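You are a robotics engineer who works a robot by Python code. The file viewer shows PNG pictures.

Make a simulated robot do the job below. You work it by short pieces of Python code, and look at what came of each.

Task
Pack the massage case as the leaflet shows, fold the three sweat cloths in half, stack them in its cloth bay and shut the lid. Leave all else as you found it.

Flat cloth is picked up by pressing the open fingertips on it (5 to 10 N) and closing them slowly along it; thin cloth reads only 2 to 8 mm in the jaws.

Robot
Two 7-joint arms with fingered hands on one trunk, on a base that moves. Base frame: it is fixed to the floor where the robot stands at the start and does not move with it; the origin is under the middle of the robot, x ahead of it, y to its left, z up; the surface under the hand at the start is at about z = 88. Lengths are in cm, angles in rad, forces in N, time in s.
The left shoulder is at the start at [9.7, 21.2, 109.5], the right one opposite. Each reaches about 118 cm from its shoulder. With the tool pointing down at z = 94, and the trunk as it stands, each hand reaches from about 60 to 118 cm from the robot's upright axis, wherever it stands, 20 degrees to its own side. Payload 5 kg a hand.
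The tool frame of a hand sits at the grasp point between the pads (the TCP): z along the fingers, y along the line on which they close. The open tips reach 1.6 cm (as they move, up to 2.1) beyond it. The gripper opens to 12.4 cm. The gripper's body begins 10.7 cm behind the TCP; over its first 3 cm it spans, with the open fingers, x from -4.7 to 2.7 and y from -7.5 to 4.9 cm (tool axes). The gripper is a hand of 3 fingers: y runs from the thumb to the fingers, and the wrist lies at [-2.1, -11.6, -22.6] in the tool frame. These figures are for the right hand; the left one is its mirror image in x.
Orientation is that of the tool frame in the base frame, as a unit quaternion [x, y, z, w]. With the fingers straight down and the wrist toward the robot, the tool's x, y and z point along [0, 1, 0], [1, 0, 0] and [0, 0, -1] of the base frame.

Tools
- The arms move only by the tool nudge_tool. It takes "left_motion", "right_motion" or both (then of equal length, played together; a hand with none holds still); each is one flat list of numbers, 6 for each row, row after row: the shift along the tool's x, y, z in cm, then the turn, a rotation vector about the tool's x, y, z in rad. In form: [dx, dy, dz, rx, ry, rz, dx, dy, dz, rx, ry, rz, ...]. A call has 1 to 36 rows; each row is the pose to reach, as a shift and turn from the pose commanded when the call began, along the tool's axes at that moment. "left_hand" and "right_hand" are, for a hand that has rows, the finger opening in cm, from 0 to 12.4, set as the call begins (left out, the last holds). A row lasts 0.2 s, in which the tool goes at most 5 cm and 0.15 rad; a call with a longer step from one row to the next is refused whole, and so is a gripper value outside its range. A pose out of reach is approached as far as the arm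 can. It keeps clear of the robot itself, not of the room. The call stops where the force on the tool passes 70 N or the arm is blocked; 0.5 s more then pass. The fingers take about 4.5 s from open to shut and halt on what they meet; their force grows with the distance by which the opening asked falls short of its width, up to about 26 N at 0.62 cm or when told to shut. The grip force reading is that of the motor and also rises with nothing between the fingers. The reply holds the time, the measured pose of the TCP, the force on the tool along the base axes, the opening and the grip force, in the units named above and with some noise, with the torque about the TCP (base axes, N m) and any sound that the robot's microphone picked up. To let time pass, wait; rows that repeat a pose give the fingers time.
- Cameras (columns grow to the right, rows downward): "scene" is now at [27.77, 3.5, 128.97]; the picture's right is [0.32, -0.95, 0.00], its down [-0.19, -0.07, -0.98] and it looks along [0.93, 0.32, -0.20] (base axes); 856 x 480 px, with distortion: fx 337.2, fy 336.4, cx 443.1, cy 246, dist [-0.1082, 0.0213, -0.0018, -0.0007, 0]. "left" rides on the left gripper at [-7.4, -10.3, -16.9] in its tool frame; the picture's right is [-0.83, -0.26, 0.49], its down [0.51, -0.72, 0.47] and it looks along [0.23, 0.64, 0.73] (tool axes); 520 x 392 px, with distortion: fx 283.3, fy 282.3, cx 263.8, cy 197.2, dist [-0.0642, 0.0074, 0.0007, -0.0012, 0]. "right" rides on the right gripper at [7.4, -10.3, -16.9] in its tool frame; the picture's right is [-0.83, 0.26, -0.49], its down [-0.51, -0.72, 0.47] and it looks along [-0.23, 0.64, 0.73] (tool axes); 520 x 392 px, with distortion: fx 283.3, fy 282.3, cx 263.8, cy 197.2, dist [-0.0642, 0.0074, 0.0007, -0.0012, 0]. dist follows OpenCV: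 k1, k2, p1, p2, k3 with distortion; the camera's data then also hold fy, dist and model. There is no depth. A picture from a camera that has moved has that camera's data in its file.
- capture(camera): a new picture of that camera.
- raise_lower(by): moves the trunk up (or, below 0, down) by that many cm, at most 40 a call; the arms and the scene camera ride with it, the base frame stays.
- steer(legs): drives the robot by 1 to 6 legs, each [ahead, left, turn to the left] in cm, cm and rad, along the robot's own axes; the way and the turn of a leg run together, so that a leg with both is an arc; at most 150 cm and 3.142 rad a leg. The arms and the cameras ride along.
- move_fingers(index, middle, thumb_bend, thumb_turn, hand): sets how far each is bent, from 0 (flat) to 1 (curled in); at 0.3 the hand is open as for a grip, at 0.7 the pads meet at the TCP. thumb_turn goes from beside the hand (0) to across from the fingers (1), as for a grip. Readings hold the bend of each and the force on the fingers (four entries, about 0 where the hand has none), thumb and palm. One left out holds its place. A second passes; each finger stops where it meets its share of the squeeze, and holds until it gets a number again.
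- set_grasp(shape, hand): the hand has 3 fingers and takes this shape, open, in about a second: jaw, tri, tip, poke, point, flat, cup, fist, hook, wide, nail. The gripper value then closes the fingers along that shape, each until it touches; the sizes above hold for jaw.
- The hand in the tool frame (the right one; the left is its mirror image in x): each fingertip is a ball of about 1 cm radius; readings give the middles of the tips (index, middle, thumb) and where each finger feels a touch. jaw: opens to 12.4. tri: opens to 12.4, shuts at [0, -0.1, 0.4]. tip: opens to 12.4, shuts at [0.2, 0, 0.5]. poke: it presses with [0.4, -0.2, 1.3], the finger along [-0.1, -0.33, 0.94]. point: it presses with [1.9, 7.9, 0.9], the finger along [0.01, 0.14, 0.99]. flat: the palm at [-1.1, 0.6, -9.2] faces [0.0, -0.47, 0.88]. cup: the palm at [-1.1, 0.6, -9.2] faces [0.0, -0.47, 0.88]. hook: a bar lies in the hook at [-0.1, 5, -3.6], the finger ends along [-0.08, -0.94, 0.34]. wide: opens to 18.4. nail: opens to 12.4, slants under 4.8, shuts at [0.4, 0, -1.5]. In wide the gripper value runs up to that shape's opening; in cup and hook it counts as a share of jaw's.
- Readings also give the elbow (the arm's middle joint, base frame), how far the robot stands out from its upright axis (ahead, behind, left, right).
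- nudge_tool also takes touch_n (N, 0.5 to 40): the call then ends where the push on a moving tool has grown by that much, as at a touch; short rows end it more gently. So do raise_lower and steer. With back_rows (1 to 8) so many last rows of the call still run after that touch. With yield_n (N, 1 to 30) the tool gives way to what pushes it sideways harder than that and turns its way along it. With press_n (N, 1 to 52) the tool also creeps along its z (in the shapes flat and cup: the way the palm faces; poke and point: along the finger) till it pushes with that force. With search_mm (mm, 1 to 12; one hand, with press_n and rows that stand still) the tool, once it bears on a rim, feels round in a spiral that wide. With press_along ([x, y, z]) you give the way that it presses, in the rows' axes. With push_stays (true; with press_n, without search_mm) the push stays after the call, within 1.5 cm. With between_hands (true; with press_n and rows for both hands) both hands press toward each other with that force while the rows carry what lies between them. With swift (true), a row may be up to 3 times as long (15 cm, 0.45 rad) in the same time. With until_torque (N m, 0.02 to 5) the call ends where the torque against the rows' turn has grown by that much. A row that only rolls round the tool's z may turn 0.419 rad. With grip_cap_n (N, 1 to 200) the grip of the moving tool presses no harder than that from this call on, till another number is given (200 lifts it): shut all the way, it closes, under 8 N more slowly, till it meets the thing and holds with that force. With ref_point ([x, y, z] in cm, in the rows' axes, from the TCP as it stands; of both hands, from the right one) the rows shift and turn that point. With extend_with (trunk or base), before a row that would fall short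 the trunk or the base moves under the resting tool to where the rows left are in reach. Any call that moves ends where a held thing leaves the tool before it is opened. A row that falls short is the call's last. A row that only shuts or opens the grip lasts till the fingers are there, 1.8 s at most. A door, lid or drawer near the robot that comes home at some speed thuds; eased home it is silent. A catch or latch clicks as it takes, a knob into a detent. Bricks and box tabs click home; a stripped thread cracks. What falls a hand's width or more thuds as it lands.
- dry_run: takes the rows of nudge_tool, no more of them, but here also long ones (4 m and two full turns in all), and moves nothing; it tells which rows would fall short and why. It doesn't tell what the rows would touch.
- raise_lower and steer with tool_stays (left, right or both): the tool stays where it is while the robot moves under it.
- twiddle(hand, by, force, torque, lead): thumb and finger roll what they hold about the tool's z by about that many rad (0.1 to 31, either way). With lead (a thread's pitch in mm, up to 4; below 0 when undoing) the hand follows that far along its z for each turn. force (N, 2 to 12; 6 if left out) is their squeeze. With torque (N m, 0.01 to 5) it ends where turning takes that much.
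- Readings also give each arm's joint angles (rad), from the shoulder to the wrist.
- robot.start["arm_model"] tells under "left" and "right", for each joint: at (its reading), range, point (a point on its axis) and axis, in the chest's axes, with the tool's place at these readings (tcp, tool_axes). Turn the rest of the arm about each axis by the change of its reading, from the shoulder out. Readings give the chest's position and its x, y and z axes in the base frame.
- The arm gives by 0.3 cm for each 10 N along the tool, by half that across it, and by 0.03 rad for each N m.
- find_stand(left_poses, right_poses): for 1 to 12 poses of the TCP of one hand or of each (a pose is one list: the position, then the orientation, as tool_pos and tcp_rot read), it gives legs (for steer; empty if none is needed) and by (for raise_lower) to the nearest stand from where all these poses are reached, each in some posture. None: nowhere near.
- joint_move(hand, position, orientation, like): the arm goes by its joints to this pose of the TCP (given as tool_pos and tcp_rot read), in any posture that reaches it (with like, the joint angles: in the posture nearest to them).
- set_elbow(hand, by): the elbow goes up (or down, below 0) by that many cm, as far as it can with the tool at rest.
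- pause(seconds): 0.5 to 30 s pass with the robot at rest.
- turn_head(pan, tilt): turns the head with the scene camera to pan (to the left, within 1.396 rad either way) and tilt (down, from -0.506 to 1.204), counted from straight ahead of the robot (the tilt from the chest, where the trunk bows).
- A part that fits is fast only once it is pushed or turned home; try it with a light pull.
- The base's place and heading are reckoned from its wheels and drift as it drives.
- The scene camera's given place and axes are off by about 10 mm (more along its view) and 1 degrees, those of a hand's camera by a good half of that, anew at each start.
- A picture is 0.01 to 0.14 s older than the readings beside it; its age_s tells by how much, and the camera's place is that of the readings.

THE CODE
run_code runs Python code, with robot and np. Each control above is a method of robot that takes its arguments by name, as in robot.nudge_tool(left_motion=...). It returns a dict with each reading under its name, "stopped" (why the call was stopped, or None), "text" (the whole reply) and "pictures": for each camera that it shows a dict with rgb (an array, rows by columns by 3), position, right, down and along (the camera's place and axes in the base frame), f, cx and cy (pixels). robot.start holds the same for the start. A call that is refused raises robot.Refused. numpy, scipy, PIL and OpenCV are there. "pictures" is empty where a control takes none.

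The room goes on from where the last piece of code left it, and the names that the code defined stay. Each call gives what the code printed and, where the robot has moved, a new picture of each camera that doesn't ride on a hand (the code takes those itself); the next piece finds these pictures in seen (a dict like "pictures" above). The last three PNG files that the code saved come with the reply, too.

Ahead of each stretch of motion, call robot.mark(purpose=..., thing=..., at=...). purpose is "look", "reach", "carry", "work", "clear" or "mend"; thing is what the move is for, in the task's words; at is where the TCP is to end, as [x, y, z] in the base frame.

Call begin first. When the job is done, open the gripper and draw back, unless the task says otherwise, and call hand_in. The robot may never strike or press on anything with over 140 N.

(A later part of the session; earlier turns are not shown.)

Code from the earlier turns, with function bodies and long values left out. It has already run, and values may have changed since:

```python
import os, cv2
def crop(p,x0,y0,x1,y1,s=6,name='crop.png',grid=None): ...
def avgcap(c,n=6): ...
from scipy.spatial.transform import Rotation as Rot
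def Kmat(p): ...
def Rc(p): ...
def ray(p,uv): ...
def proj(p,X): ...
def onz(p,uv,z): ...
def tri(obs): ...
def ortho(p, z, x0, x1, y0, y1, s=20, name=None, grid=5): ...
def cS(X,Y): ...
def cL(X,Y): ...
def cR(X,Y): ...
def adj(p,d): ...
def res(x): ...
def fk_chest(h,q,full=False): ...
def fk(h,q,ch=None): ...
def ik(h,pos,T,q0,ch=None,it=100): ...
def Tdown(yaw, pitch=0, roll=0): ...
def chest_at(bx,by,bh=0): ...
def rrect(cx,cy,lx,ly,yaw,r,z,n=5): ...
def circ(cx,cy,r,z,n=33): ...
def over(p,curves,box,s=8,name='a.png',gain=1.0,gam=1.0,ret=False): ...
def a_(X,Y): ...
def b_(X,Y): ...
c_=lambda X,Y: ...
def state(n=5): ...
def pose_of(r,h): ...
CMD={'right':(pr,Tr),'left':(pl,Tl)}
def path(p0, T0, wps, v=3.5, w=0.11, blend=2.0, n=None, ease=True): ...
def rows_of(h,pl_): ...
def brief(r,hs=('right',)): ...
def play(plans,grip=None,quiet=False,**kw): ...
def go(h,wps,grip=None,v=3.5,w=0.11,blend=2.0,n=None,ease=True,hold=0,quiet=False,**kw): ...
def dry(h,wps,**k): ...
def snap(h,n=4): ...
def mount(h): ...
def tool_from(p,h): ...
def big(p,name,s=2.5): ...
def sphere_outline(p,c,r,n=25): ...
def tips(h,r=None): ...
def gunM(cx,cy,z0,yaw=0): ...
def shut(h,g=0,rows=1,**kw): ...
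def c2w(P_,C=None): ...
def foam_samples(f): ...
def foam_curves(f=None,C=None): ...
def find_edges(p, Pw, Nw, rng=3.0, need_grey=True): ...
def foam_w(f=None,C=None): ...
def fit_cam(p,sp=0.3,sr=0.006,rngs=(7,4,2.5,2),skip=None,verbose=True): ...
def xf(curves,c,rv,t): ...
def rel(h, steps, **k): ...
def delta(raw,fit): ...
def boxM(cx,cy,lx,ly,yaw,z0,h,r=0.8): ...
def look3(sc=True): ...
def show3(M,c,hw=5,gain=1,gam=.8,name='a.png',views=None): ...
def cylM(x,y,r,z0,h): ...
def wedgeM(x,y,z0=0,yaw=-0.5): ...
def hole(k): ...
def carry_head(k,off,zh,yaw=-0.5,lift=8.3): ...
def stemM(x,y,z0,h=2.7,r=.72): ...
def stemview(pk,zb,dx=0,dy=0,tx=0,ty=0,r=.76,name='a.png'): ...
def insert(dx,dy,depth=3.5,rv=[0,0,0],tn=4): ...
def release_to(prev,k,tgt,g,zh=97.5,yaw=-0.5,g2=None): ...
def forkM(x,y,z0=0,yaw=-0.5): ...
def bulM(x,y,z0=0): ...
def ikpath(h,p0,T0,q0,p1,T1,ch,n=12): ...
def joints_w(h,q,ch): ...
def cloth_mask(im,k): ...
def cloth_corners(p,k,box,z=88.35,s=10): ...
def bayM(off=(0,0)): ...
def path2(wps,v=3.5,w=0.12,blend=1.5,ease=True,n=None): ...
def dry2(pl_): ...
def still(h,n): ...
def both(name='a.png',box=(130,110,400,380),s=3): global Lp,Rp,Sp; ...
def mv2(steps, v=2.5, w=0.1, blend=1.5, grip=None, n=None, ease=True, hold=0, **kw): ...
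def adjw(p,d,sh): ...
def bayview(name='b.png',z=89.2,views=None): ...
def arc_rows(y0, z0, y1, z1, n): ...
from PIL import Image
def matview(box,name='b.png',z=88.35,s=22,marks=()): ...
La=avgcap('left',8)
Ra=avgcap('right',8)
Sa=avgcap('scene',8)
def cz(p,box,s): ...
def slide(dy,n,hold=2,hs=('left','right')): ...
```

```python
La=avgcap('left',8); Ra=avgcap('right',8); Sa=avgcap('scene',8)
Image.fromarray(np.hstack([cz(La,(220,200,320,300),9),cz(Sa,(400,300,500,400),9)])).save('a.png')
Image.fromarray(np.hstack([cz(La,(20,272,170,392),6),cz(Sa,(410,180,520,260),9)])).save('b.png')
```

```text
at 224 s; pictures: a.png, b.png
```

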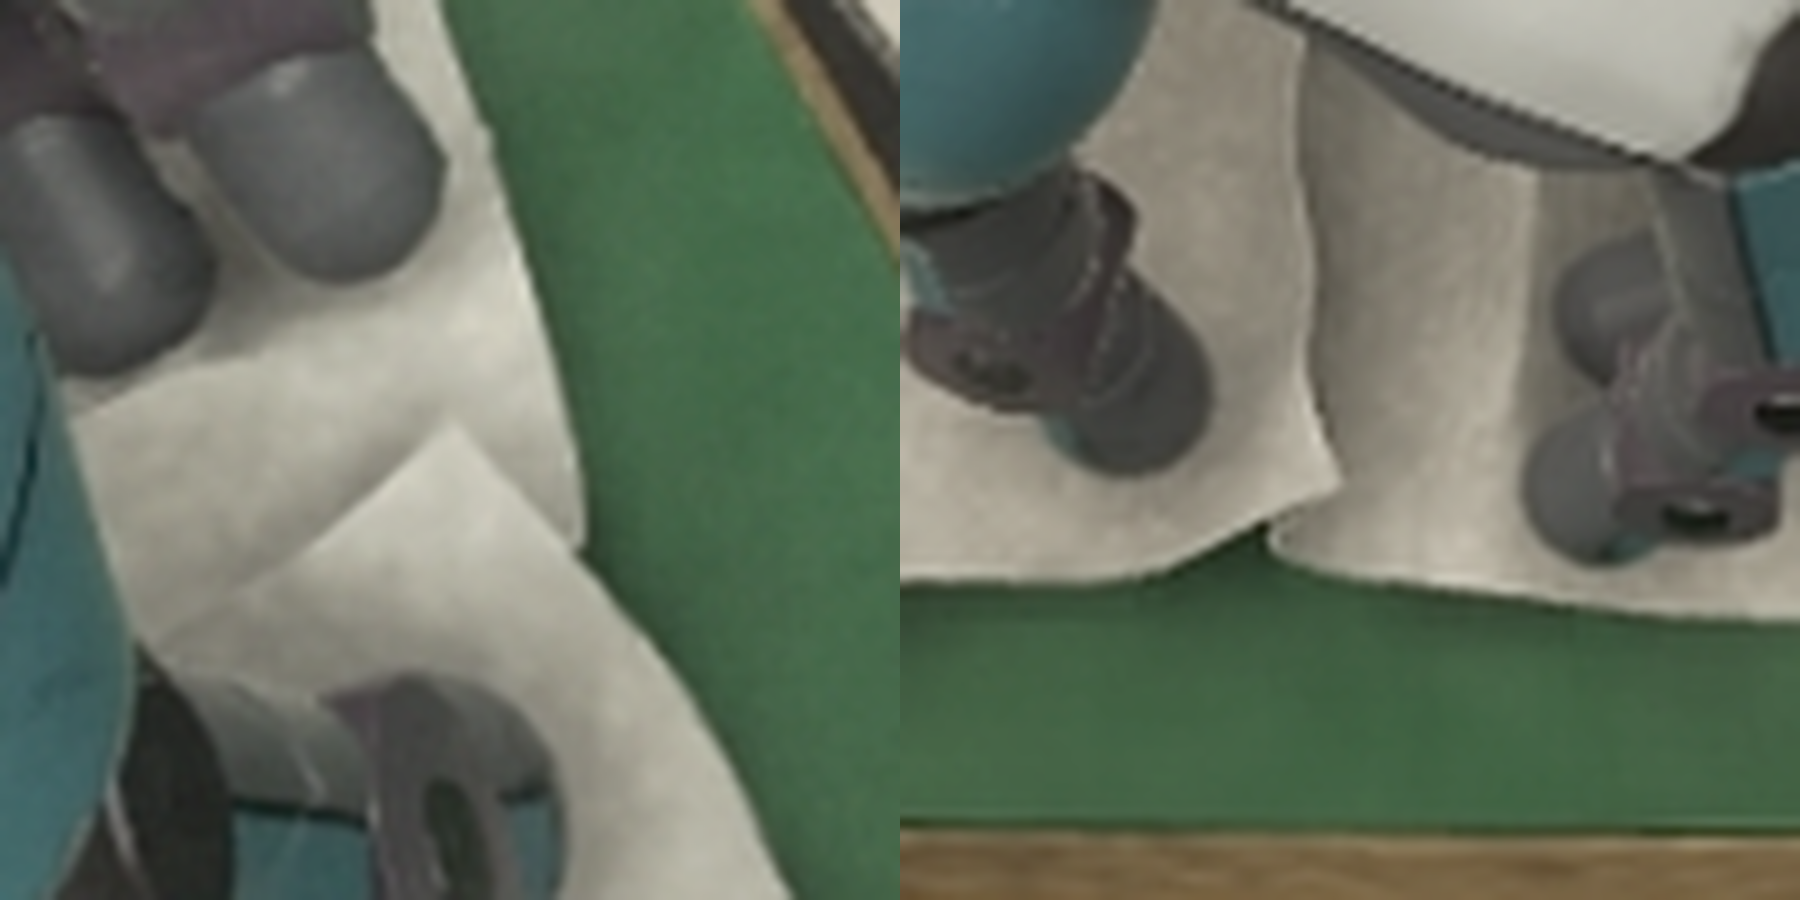

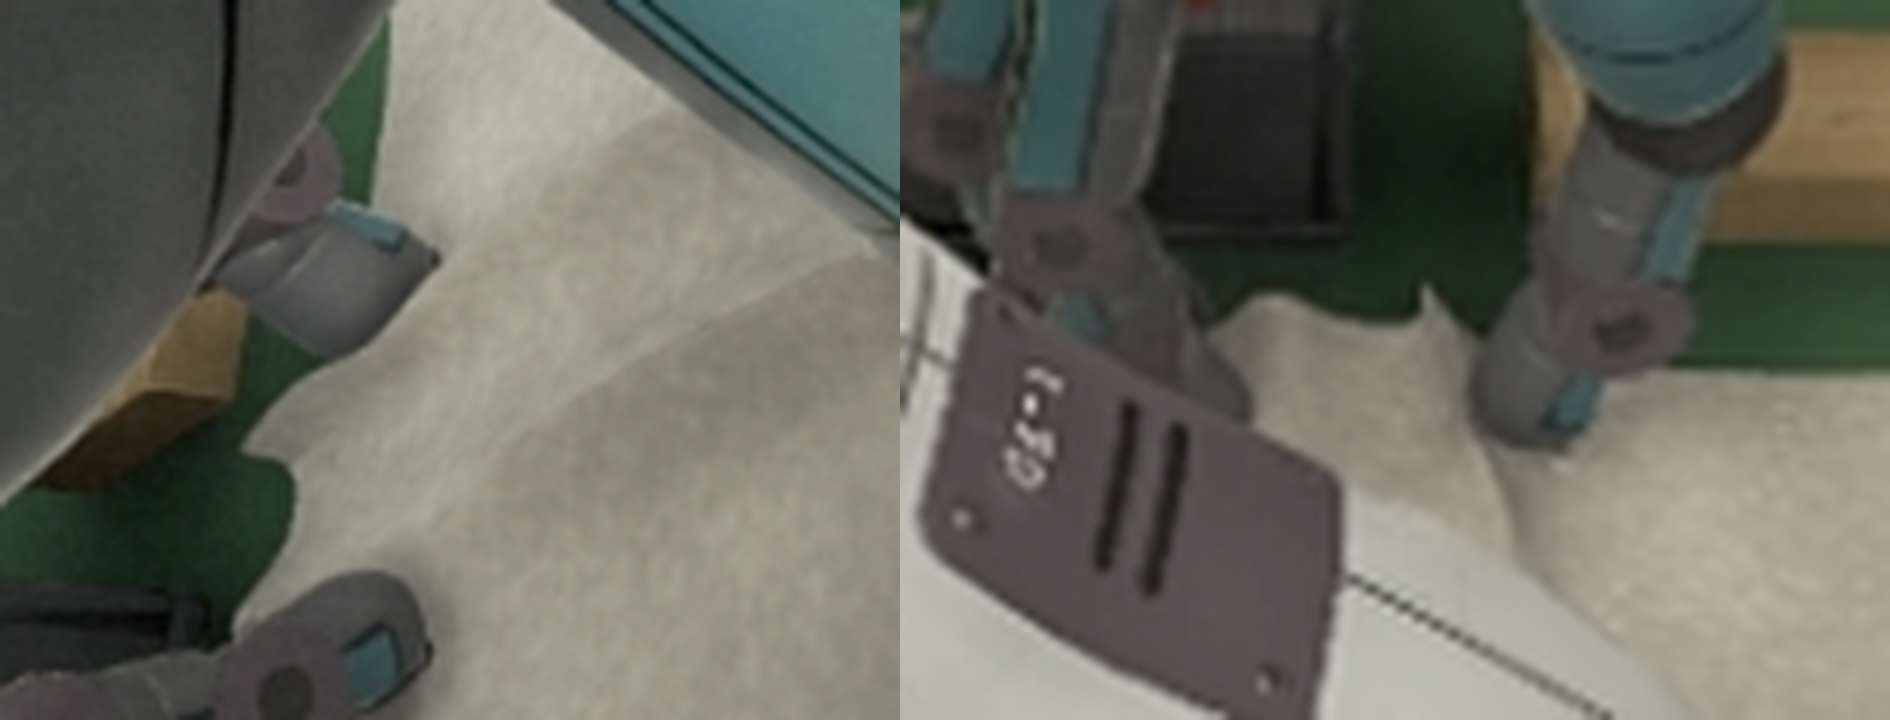

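```python
r=play(slide(0.0,4,4),grip=11.0,press_n=6)
both(name='a.png')
matview((55,86,-2,28),marks=[(83.7,24.4),(82.2,-0.5),(56.9,1.3),(58.6,26.3)],s=21,name='c.png')
```

```text
left t 227.1 pos [61.49 15.86 89.62] yaw -94.4 z [-0.   -0.01 -1.  ] F [0.8, -2.3, 3.8] M [-0.06, -0.03, -0.04] gap 9.96 grip 0.8 ff [0.1, 0.1, 0.1, 0.0, 0.0, 0.0] 
   tips [[-0.83, 5.79, 0.53], [1.49, 6.57, 0.46], [0.04, -5.8, 0.33]] q [2.014, 0.857, -1.316, 2.412, 1.648, -1.089, -0.105]
right t 227.1 pos [81.18 13.79 89.33] yaw 85.4 z [ 0.01  0.   -1.  ] F [0.2, 0.0, 5.4] M [0.35, -0.08, 0.01] gap 10.51 grip 0.9 ff [0.0, 0.0, 0.0, 0.0, 0.1, 0.0] 
   tips [[0.75, 6.17, 0.63], [-1.47, 5.68, 0.5], [-0.1, -6.21, 0.42]] q [2.035, 0.778, -1.332, 1.967, 1.731, -1.117, -0.368]
   ["left joints allow a turn about the tool's z of: [3.316, -0.349]", "right joints allow a turn about the tool's z of: [2.967, -2.793]"]
at 227 s; pictures: scene, a.png, c.png
```

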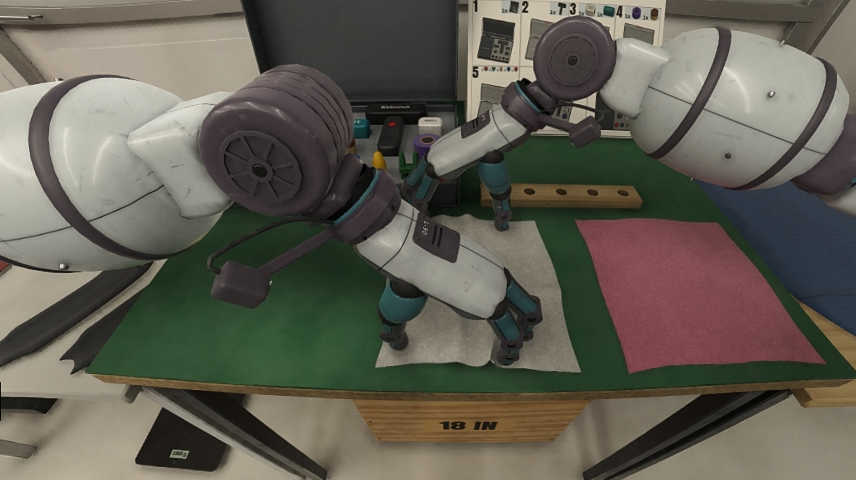

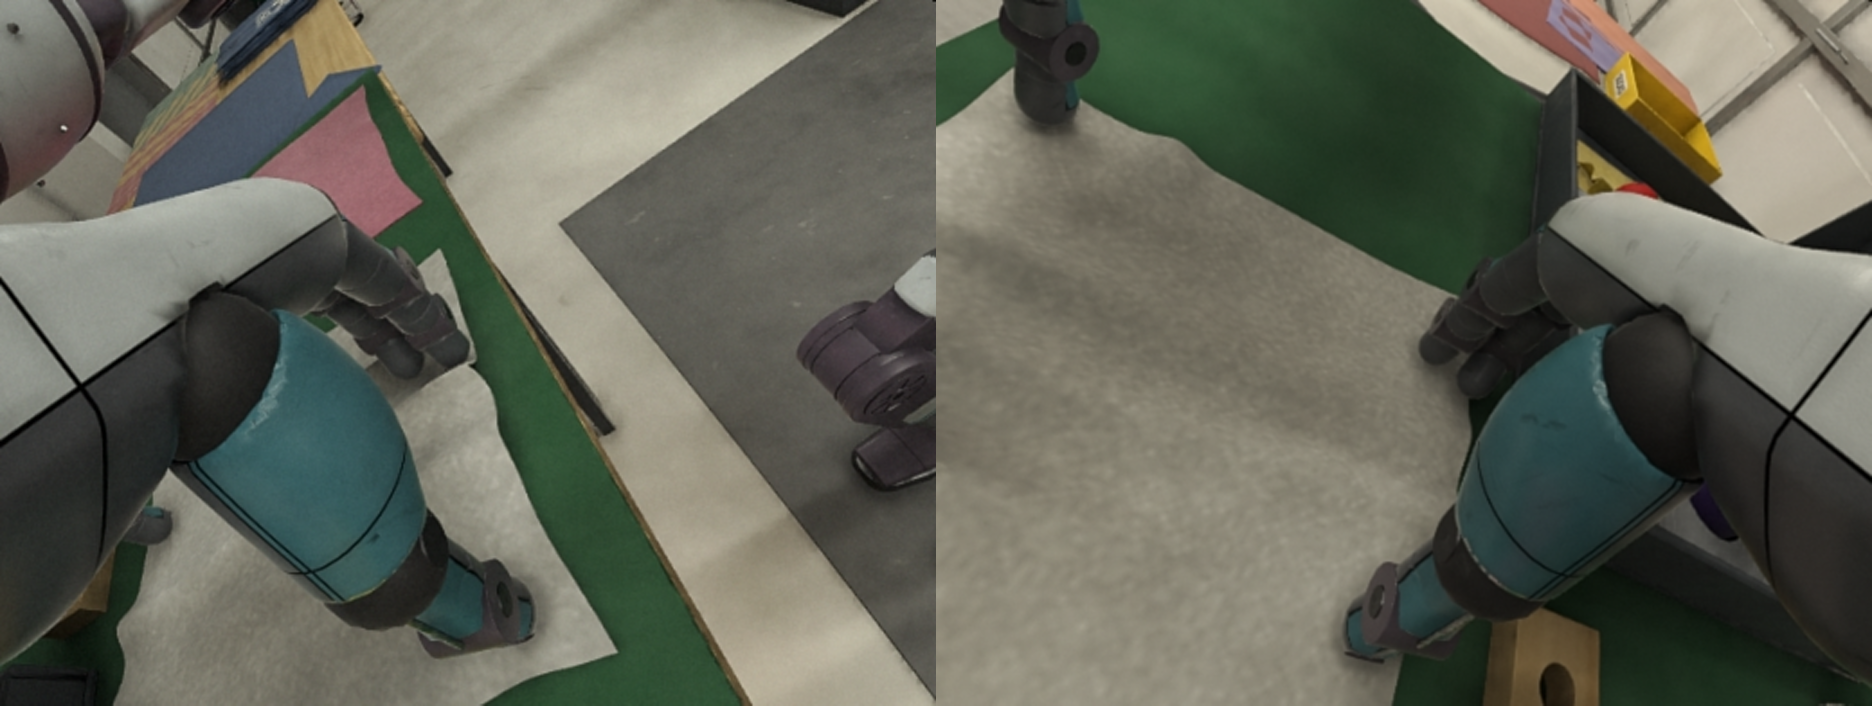

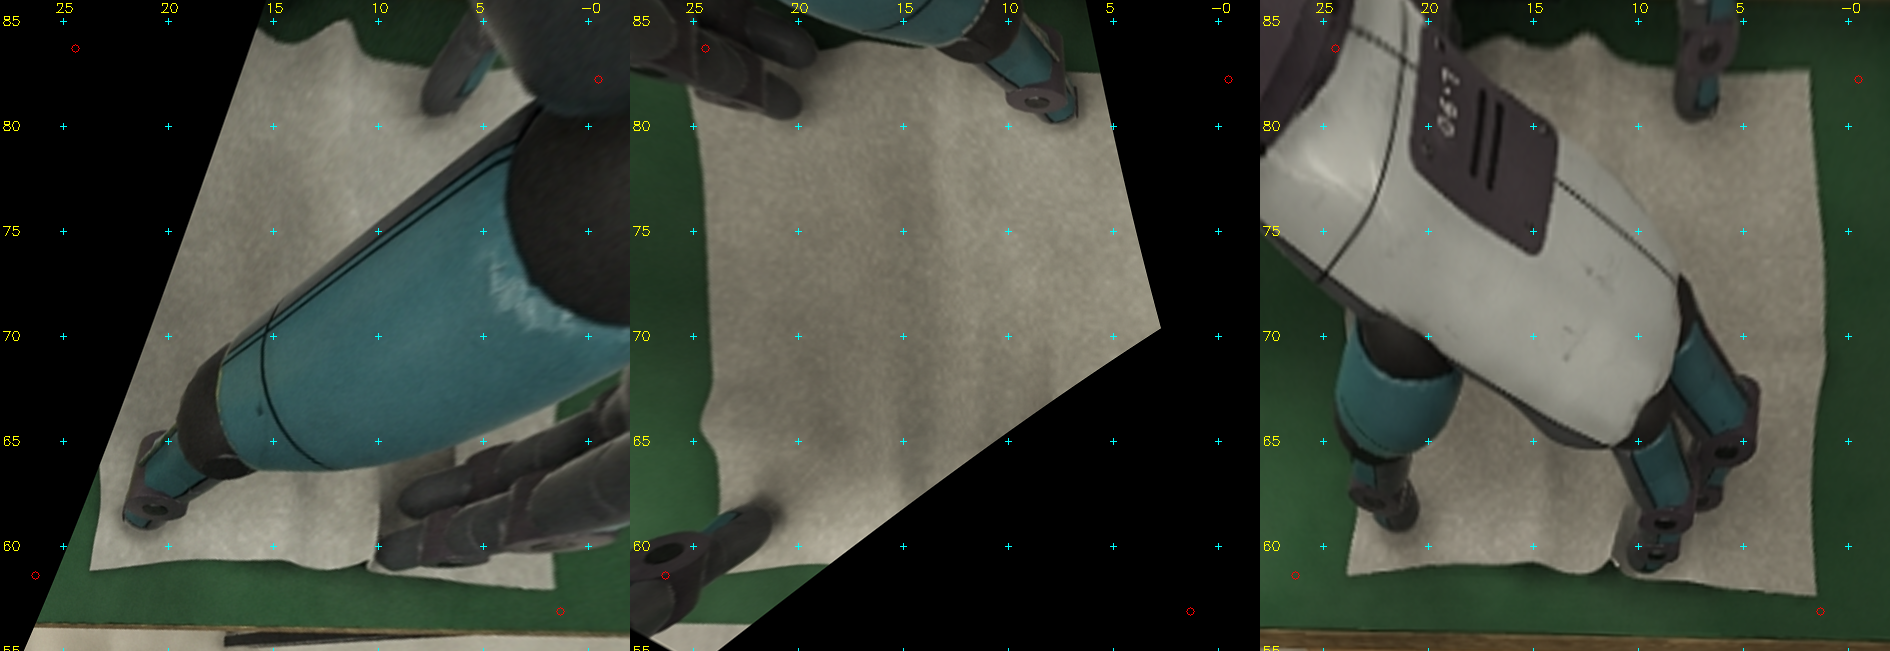

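```python
robot.mark(purpose='mend',thing='grey sweat cloth (narrower pinch on its centre line)',at=[81.0,13.3,89.3])
r=mv2([(0,0,2.0)],v=1.0,n=2,ease=False,quiet=True)
wps={'left':[(np.array([61.9,13.6,92.6]),Tdown(-90))],'right':[(np.array([80.9,13.4,92.6]),Tdown(90))]}
pl_=path2(wps,n=6)
for h in pl_: pl_[h]+=[pl_[h][-1]]*6
r=play(pl_,grip=3.2)
both(name='a.png')
matview((55,86,-2,28),marks=[(83.7,24.4),(82.2,-0.5),(56.9,1.3),(58.6,26.3)],s=21,name='c.png')
```

```text
left t 230.4 pos [61.88 13.54 92.6 ] yaw -90.1 z [ 0. -0. -1.] F [-0.1, -0.3, -0.5] M [0.0, 0.0, 0.01] gap 3.31 grip 0.1 ff [0.0, 0.1, 0.0, 0.1, 0.0, 0.0] 
   tips [[-0.91, 2.63, 0.55], [1.56, 2.6, 0.45], [-0.01, -2.7, 0.27]] q [2.068, 0.791, -1.29, 2.403, 1.621, -1.119, 0.052]
right t 230.4 pos [80.85 13.41 92.56] yaw 89.9 z [-0.  0. -1.] F [0.5, -0.3, -0.2] M [0.07, 0.08, 0.04] gap 3.04 grip 0.0 ff [0.0, 0.0, 0.0, 0.1, 0.0, 0.0] 
   tips [[0.82, 2.64, 0.52], [-1.5, 2.46, 0.48], [-0.02, -2.77, 0.43]] q [2.059, 0.764, -1.288, 1.941, 1.82, -1.196, -0.445]
   ["left joints allow a turn about the tool's z of: [3.316, -0.349]", "right joints allow a turn about the tool's z of: [3.142, -2.793]"]
at 230 s; pictures: scene, a.png, c.png
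```

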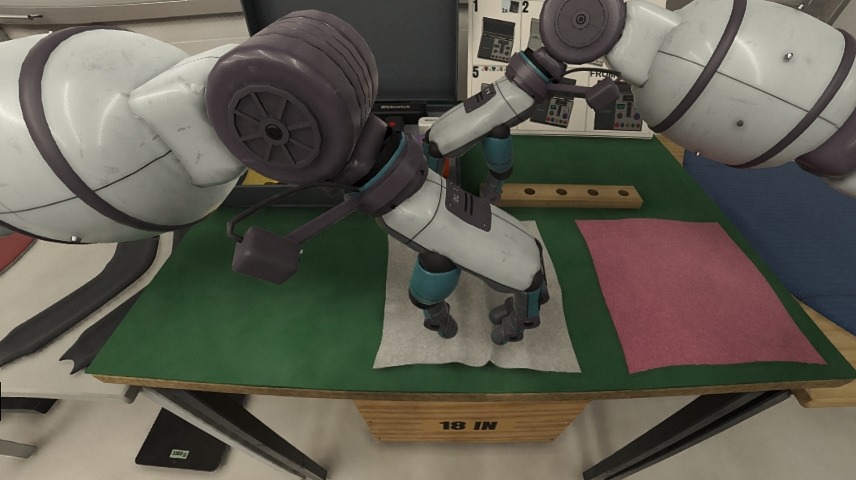

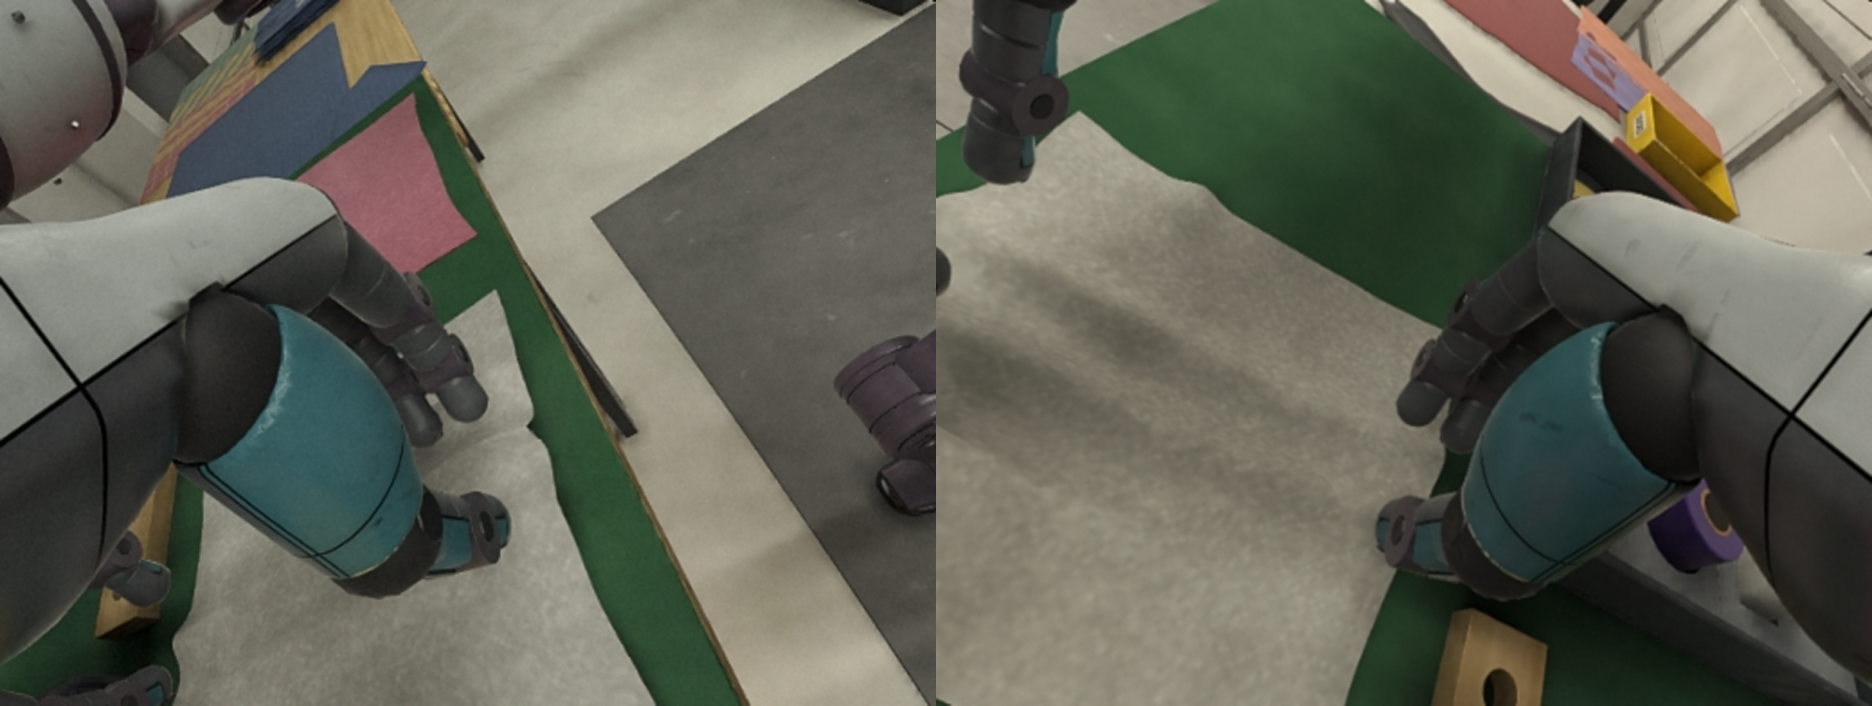

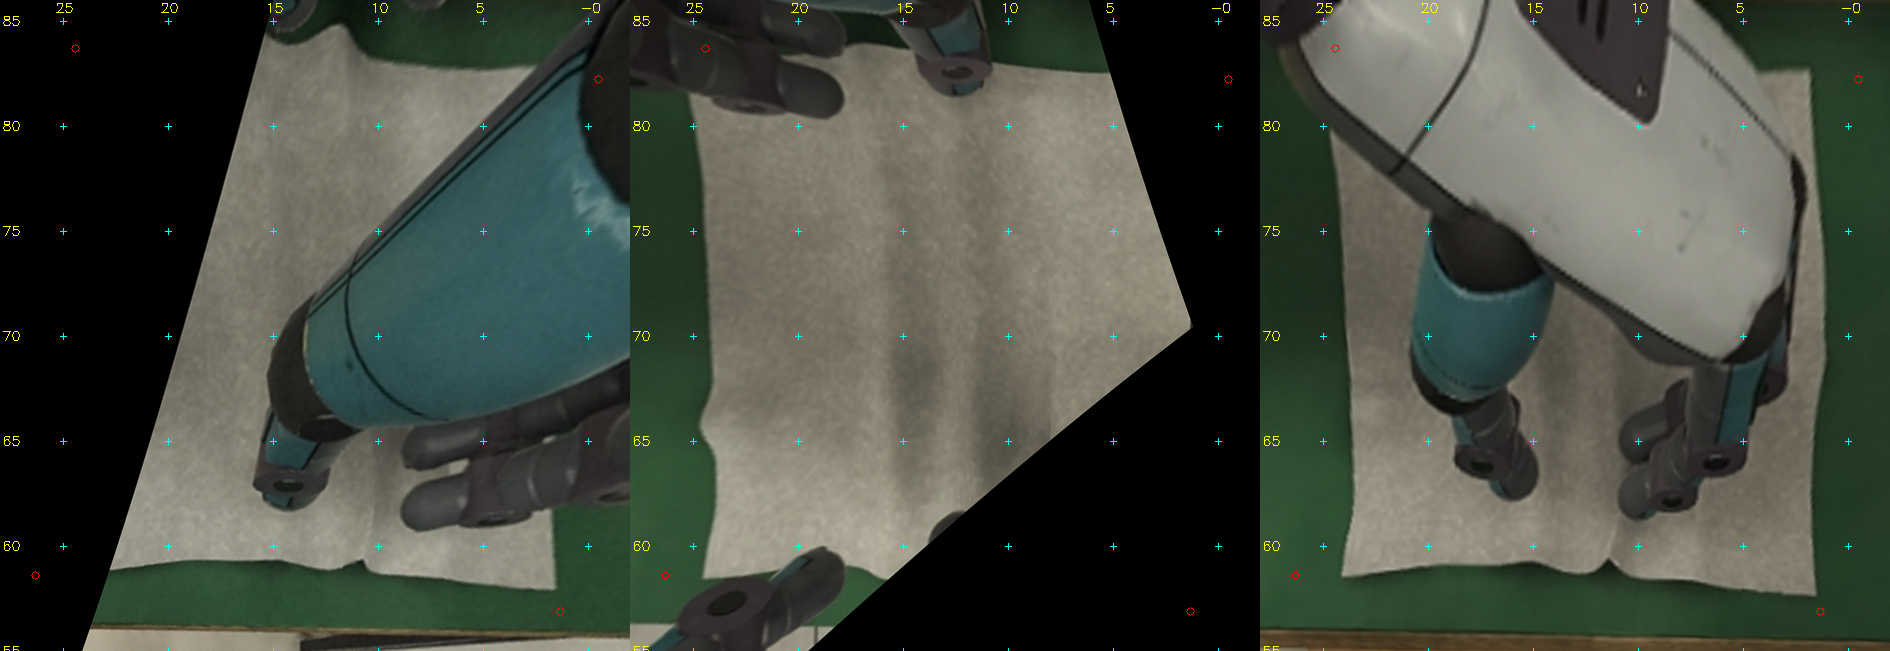

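```python
wps={'left':[(np.array([61.9,13.85,92.4]),Tdown(-87))],'right':[(np.array([80.9,14.55,92.4]),Tdown(93))]}
pl_=path2(wps,n=3)
for h in pl_: pl_[h]+=[pl_[h][-1]]*1
r=play(pl_,grip=1.3,quiet=True)
wps={'left':[(np.array([61.9,13.8,90.7]),None)],'right':[(np.array([80.9,14.55,90.55]),None)]}
r=play(path2(wps,n=3),quiet=True)
wps={'left':[(np.array([61.9,13.55,89.85]),None)],'right':[(np.array([80.9,14.5,89.7]),None)]}
r=play(path2(wps,n=4),grip=2.9)
r=play({h:still(h,5) for h in ('left','right')},press_n=8)
both(name='a.png')
matview((55,86,-2,28),marks=[(83.7,24.4),(82.2,-0.5),(56.9,1.3),(58.6,26.3)],s=21,name='c.png')
```

```text
left t 234.0 pos [61.91 13.5  89.91] yaw -87.1 z [ 0.  0. -1.] F [0.5, 0.4, 0.6] M [-0.03, 0.0, 0.03] gap 2.74 grip 0.1 ff [0.0, 0.0, 0.0, 0.0, 0.0, 0.0] 
   tips [[-0.82, 2.38, 0.47], [1.48, 2.44, 0.45], [0.01, -2.49, 0.47]] q [2.037, 0.801, -1.332, 2.423, 1.524, -1.094, 0.117]
right t 234.0 pos [80.94 14.53 89.67] yaw 93.1 z [-0. -0. -1.] F [0.6, -0.2, -0.1] M [0.05, 0.11, 0.05] gap 2.9 grip 0.1 ff [0.1, 0.0, 0.1, 0.0, 0.0, 0.1] 
   tips [[0.78, 2.41, 0.53], [-1.52, 2.37, 0.5], [0.01, -2.49, 0.32]] q [2.025, 0.738, -1.309, 1.92, 1.812, -1.182, -0.51]
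   ["left joints allow a turn about the tool's z of: [3.491, -0.349]", "right joints allow a turn about the tool's z of: [3.142, -2.793]"]
left t 235.5 pos [61.93 13.43 89.69] yaw -87.0 z [ 0.01 -0.   -1.  ] F [2.2, -0.2, 7.1] M [-0.16, -0.02, 0.1] gap 2.83 grip 0.1 ff [0.1, 0.0, 0.0, 0.0, 0.0, 0.0] 
   tips [[-0.89, 2.41, 0.55], [1.48, 2.44, 0.45], [0.01, -2.49, 0.47]] q [2.032, 0.801, -1.332, 2.423, 1.513, -1.089, 0.115]
right t 235.5 pos [80.94 14.54 89.42] yaw 93.1 z [ 0. -0. -1.] F [0.3, -0.9, 9.0] M [-0.19, 0.08, 0.02] gap 2.83 grip 0.0 ff [0.0, 0.0, 0.0, 0.0, 0.0, 0.0] 
   tips [[0.78, 2.41, 0.53], [-1.52, 2.37, 0.5], [-0.04, -2.46, 0.38]] q [2.021, 0.737, -1.309, 1.92, 1.805, -1.182, -0.51]
   ["left joints allow a turn about the tool's z of: [3.491, -0.349]", "right joints allow a turn about the tool's z of: [3.142, -2.793]"]
at 236 s; pictures: scene, a.png, c.png
```

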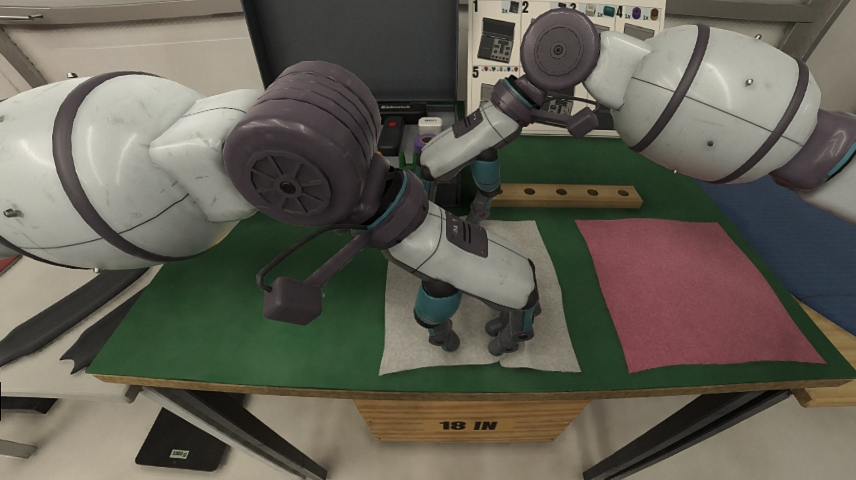

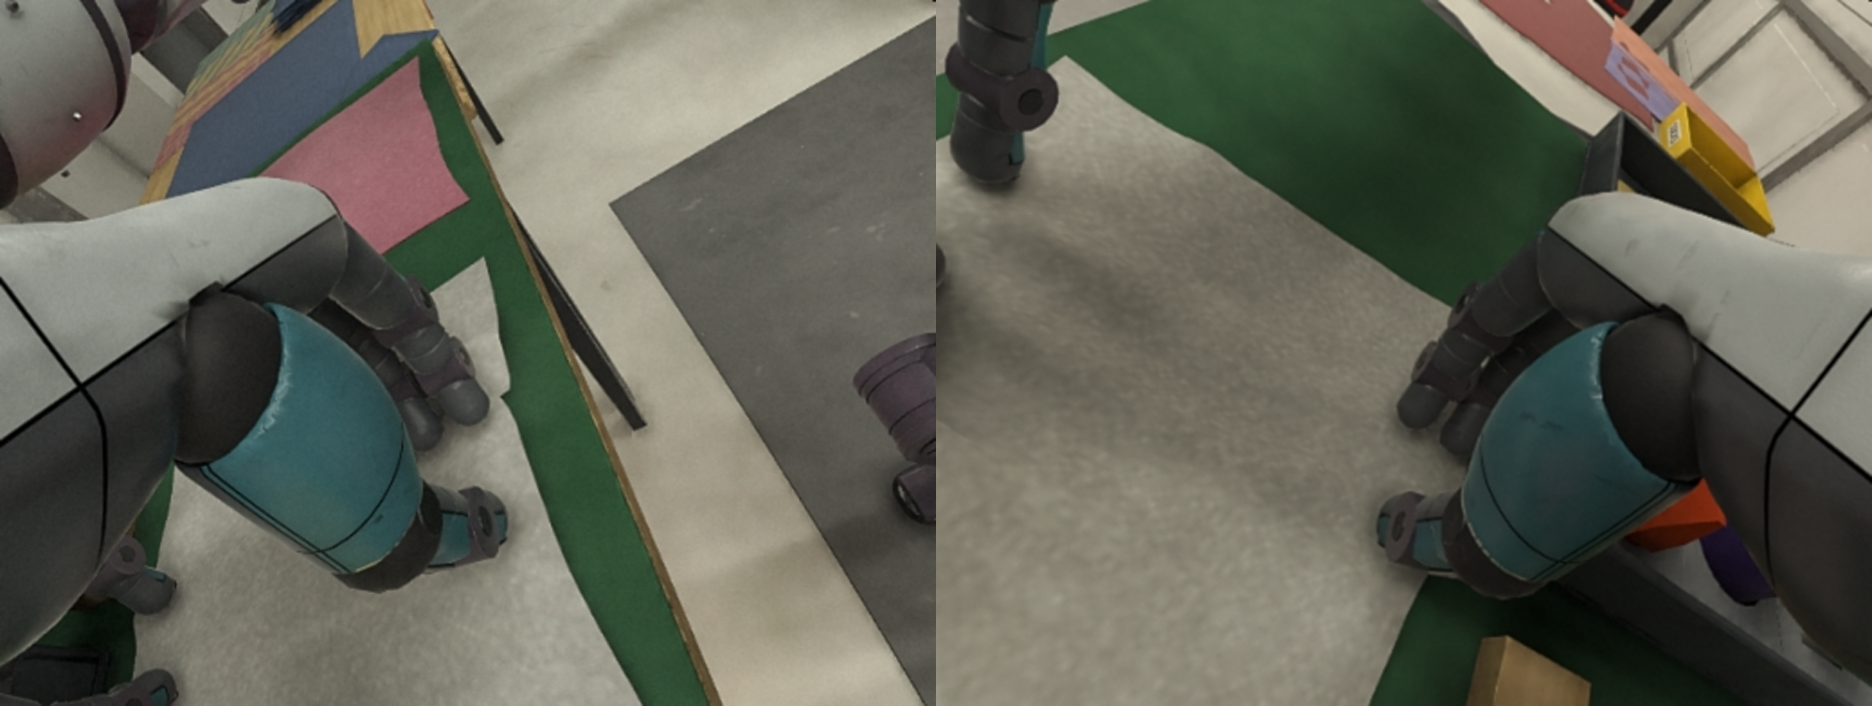

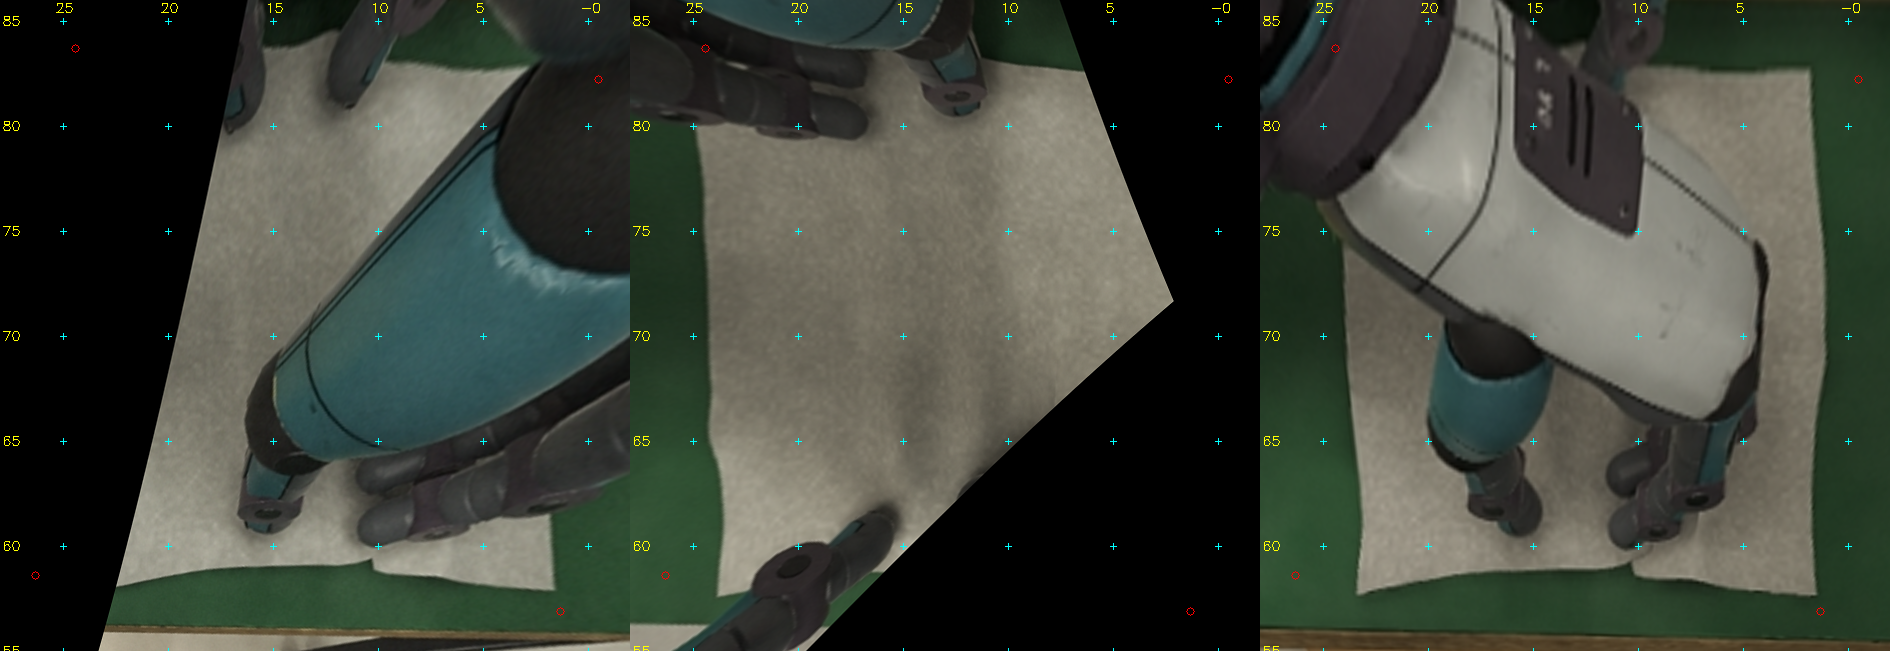

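```python
def tiltrows(deg,n,hold,hs=('left','right')):
    out={}
    for h in hs:
        d=deg[h] if isinstance(deg,dict) else deg
        out[h]=[(CMD[h][0],Rot.from_euler('x',d*min(1,(k+1)/n),degrees=True).as_matrix()@CMD[h][1]) for k in range(n+hold)]
    return out
r=play(tiltrows(-3.0,2,3),press_n=8)
for h in ('left','right'): print(h,'load centre y',100*r[h+'_ft_torque'][0]/r[h+'_contact_force'][2])
```

```text
left t 237.0 pos [61.82 13.55 89.74] yaw -86.8 z [ 0.   -0.05 -1.  ] F [1.5, 0.1, 7.2] M [0.15, 0.0, -0.01] gap 3.04 grip 5.8 ff [0.0, 0.0, 0.0, 0.1, 7.0, 0.0] 
   tips [[-0.8, 2.28, 0.35], [1.48, 2.44, 0.45], [0.03, -2.49, 0.36]] q [2.007, 0.829, -1.319, 2.433, 1.513, -1.052, 0.099]
right t 237.0 pos [80.99 14.61 89.48] yaw 93.2 z [ 0.   -0.05 -1.  ] F [1.9, 1.6, 8.2] M [0.32, 0.08, -0.09] gap 2.9 grip 0.0 ff [7.8, 0.0, 0.0, 0.0, 0.0, 0.1] 
   tips [[0.88, 2.39, 0.47], [-1.52, 2.37, 0.5], [0.0, -2.58, 0.38]] q [2.04, 0.719, -1.321, 1.916, 1.785, -1.211, -0.489]
   ["left joints allow a turn about the tool's z of: [3.491, -0.175]", "right joints allow a turn about the tool's z of: [3.142, -2.793]", 'left_touch: [-, -, [-0.39, -2.86, 1.6]]', 'right_touch: [[1.45, 2.46, 1.68], -, -]']
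left load centre y 2.0833333333333335
right load centre y 3.9024390243902443
at 237 s; pictures: scene
```

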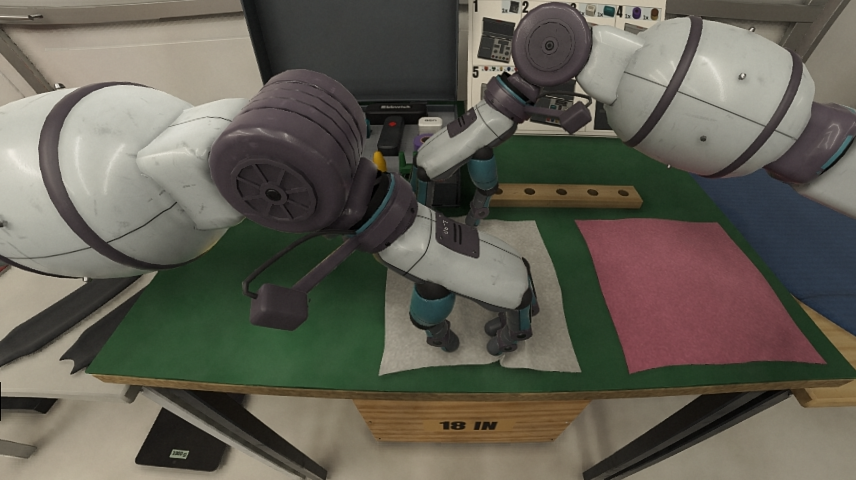

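```python
r=play(tiltrows(1.4,1,2),press_n=9,quiet=True)
for h in ('left','right'): print(h,'load centre y',100*r[h+'_ft_torque'][0]/r[h+'_contact_force'][2],r[h+'_contact_force'],r[h+'_finger forces'],r[h+'_tool_pos'])
r=play({h:still(h,6) for h in ('left','right')},grip=0,press_n=8,grip_cap_n=7)
both(name='a.png')
matview((55,86,-2,28),marks=[(83.7,24.4),(82.2,-0.5),(56.9,1.3),(58.6,26.3)],s=21,name='c.png')
```

```text
left load centre y 2.6436781609195403 [-0.2, 1.1, 8.7] [0.1, 0.0, 0.0, 0.0, 8.0, 0.1] [61.82, 13.57, 89.65]
right load centre y 4.166666666666666 [0.9, 0.8, 8.4] [8.9, 0.1, 0.1, 0.0, 0.0, 0.1] [80.96, 14.56, 89.45]
left t 241.2 pos [61.83 13.66 89.61] yaw -86.9 z [ 0.   -0.02 -1.  ] F [-0.5, 5.0, 9.6] M [0.25, 0.02, 0.01] gap 1.22 grip 6.7 ff [0.0, 0.0, 0.0, 0.1, 9.3, 0.0] 
   tips [[-0.81, 0.98, 0.4], [1.55, 1.31, 0.37], [-0.07, -1.47, 0.24]] q [2.016, 0.813, -1.325, 2.429, 1.51, -1.079, 0.11]
right t 241.2 pos [80.88 14.65 89.56] yaw 93.0 z [ 0.01 -0.03 -1.  ] F [0.0, 1.5, 8.2] M [0.13, 0.14, 0.03] gap 0.0 grip 7.0 ff [0.0, 0.0, 0.0, 0.0, 0.0, 0.0] 
   tips [[0.9, 0.9, 0.66], [-1.61, 0.37, 0.42], [-0.07, -0.85, 0.54]] q [2.032, 0.726, -1.314, 1.922, 1.787, -1.201, -0.492]
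   ["left joints allow a turn about the tool's z of: [3.491, -0.175]", "right joints allow a turn about the tool's z of: [3.142, -2.793]", 'left_touch: [-, -, [-0.47, -1.77, 1.52]]']
at 241 s; pictures: scene, a.png, c.png
```

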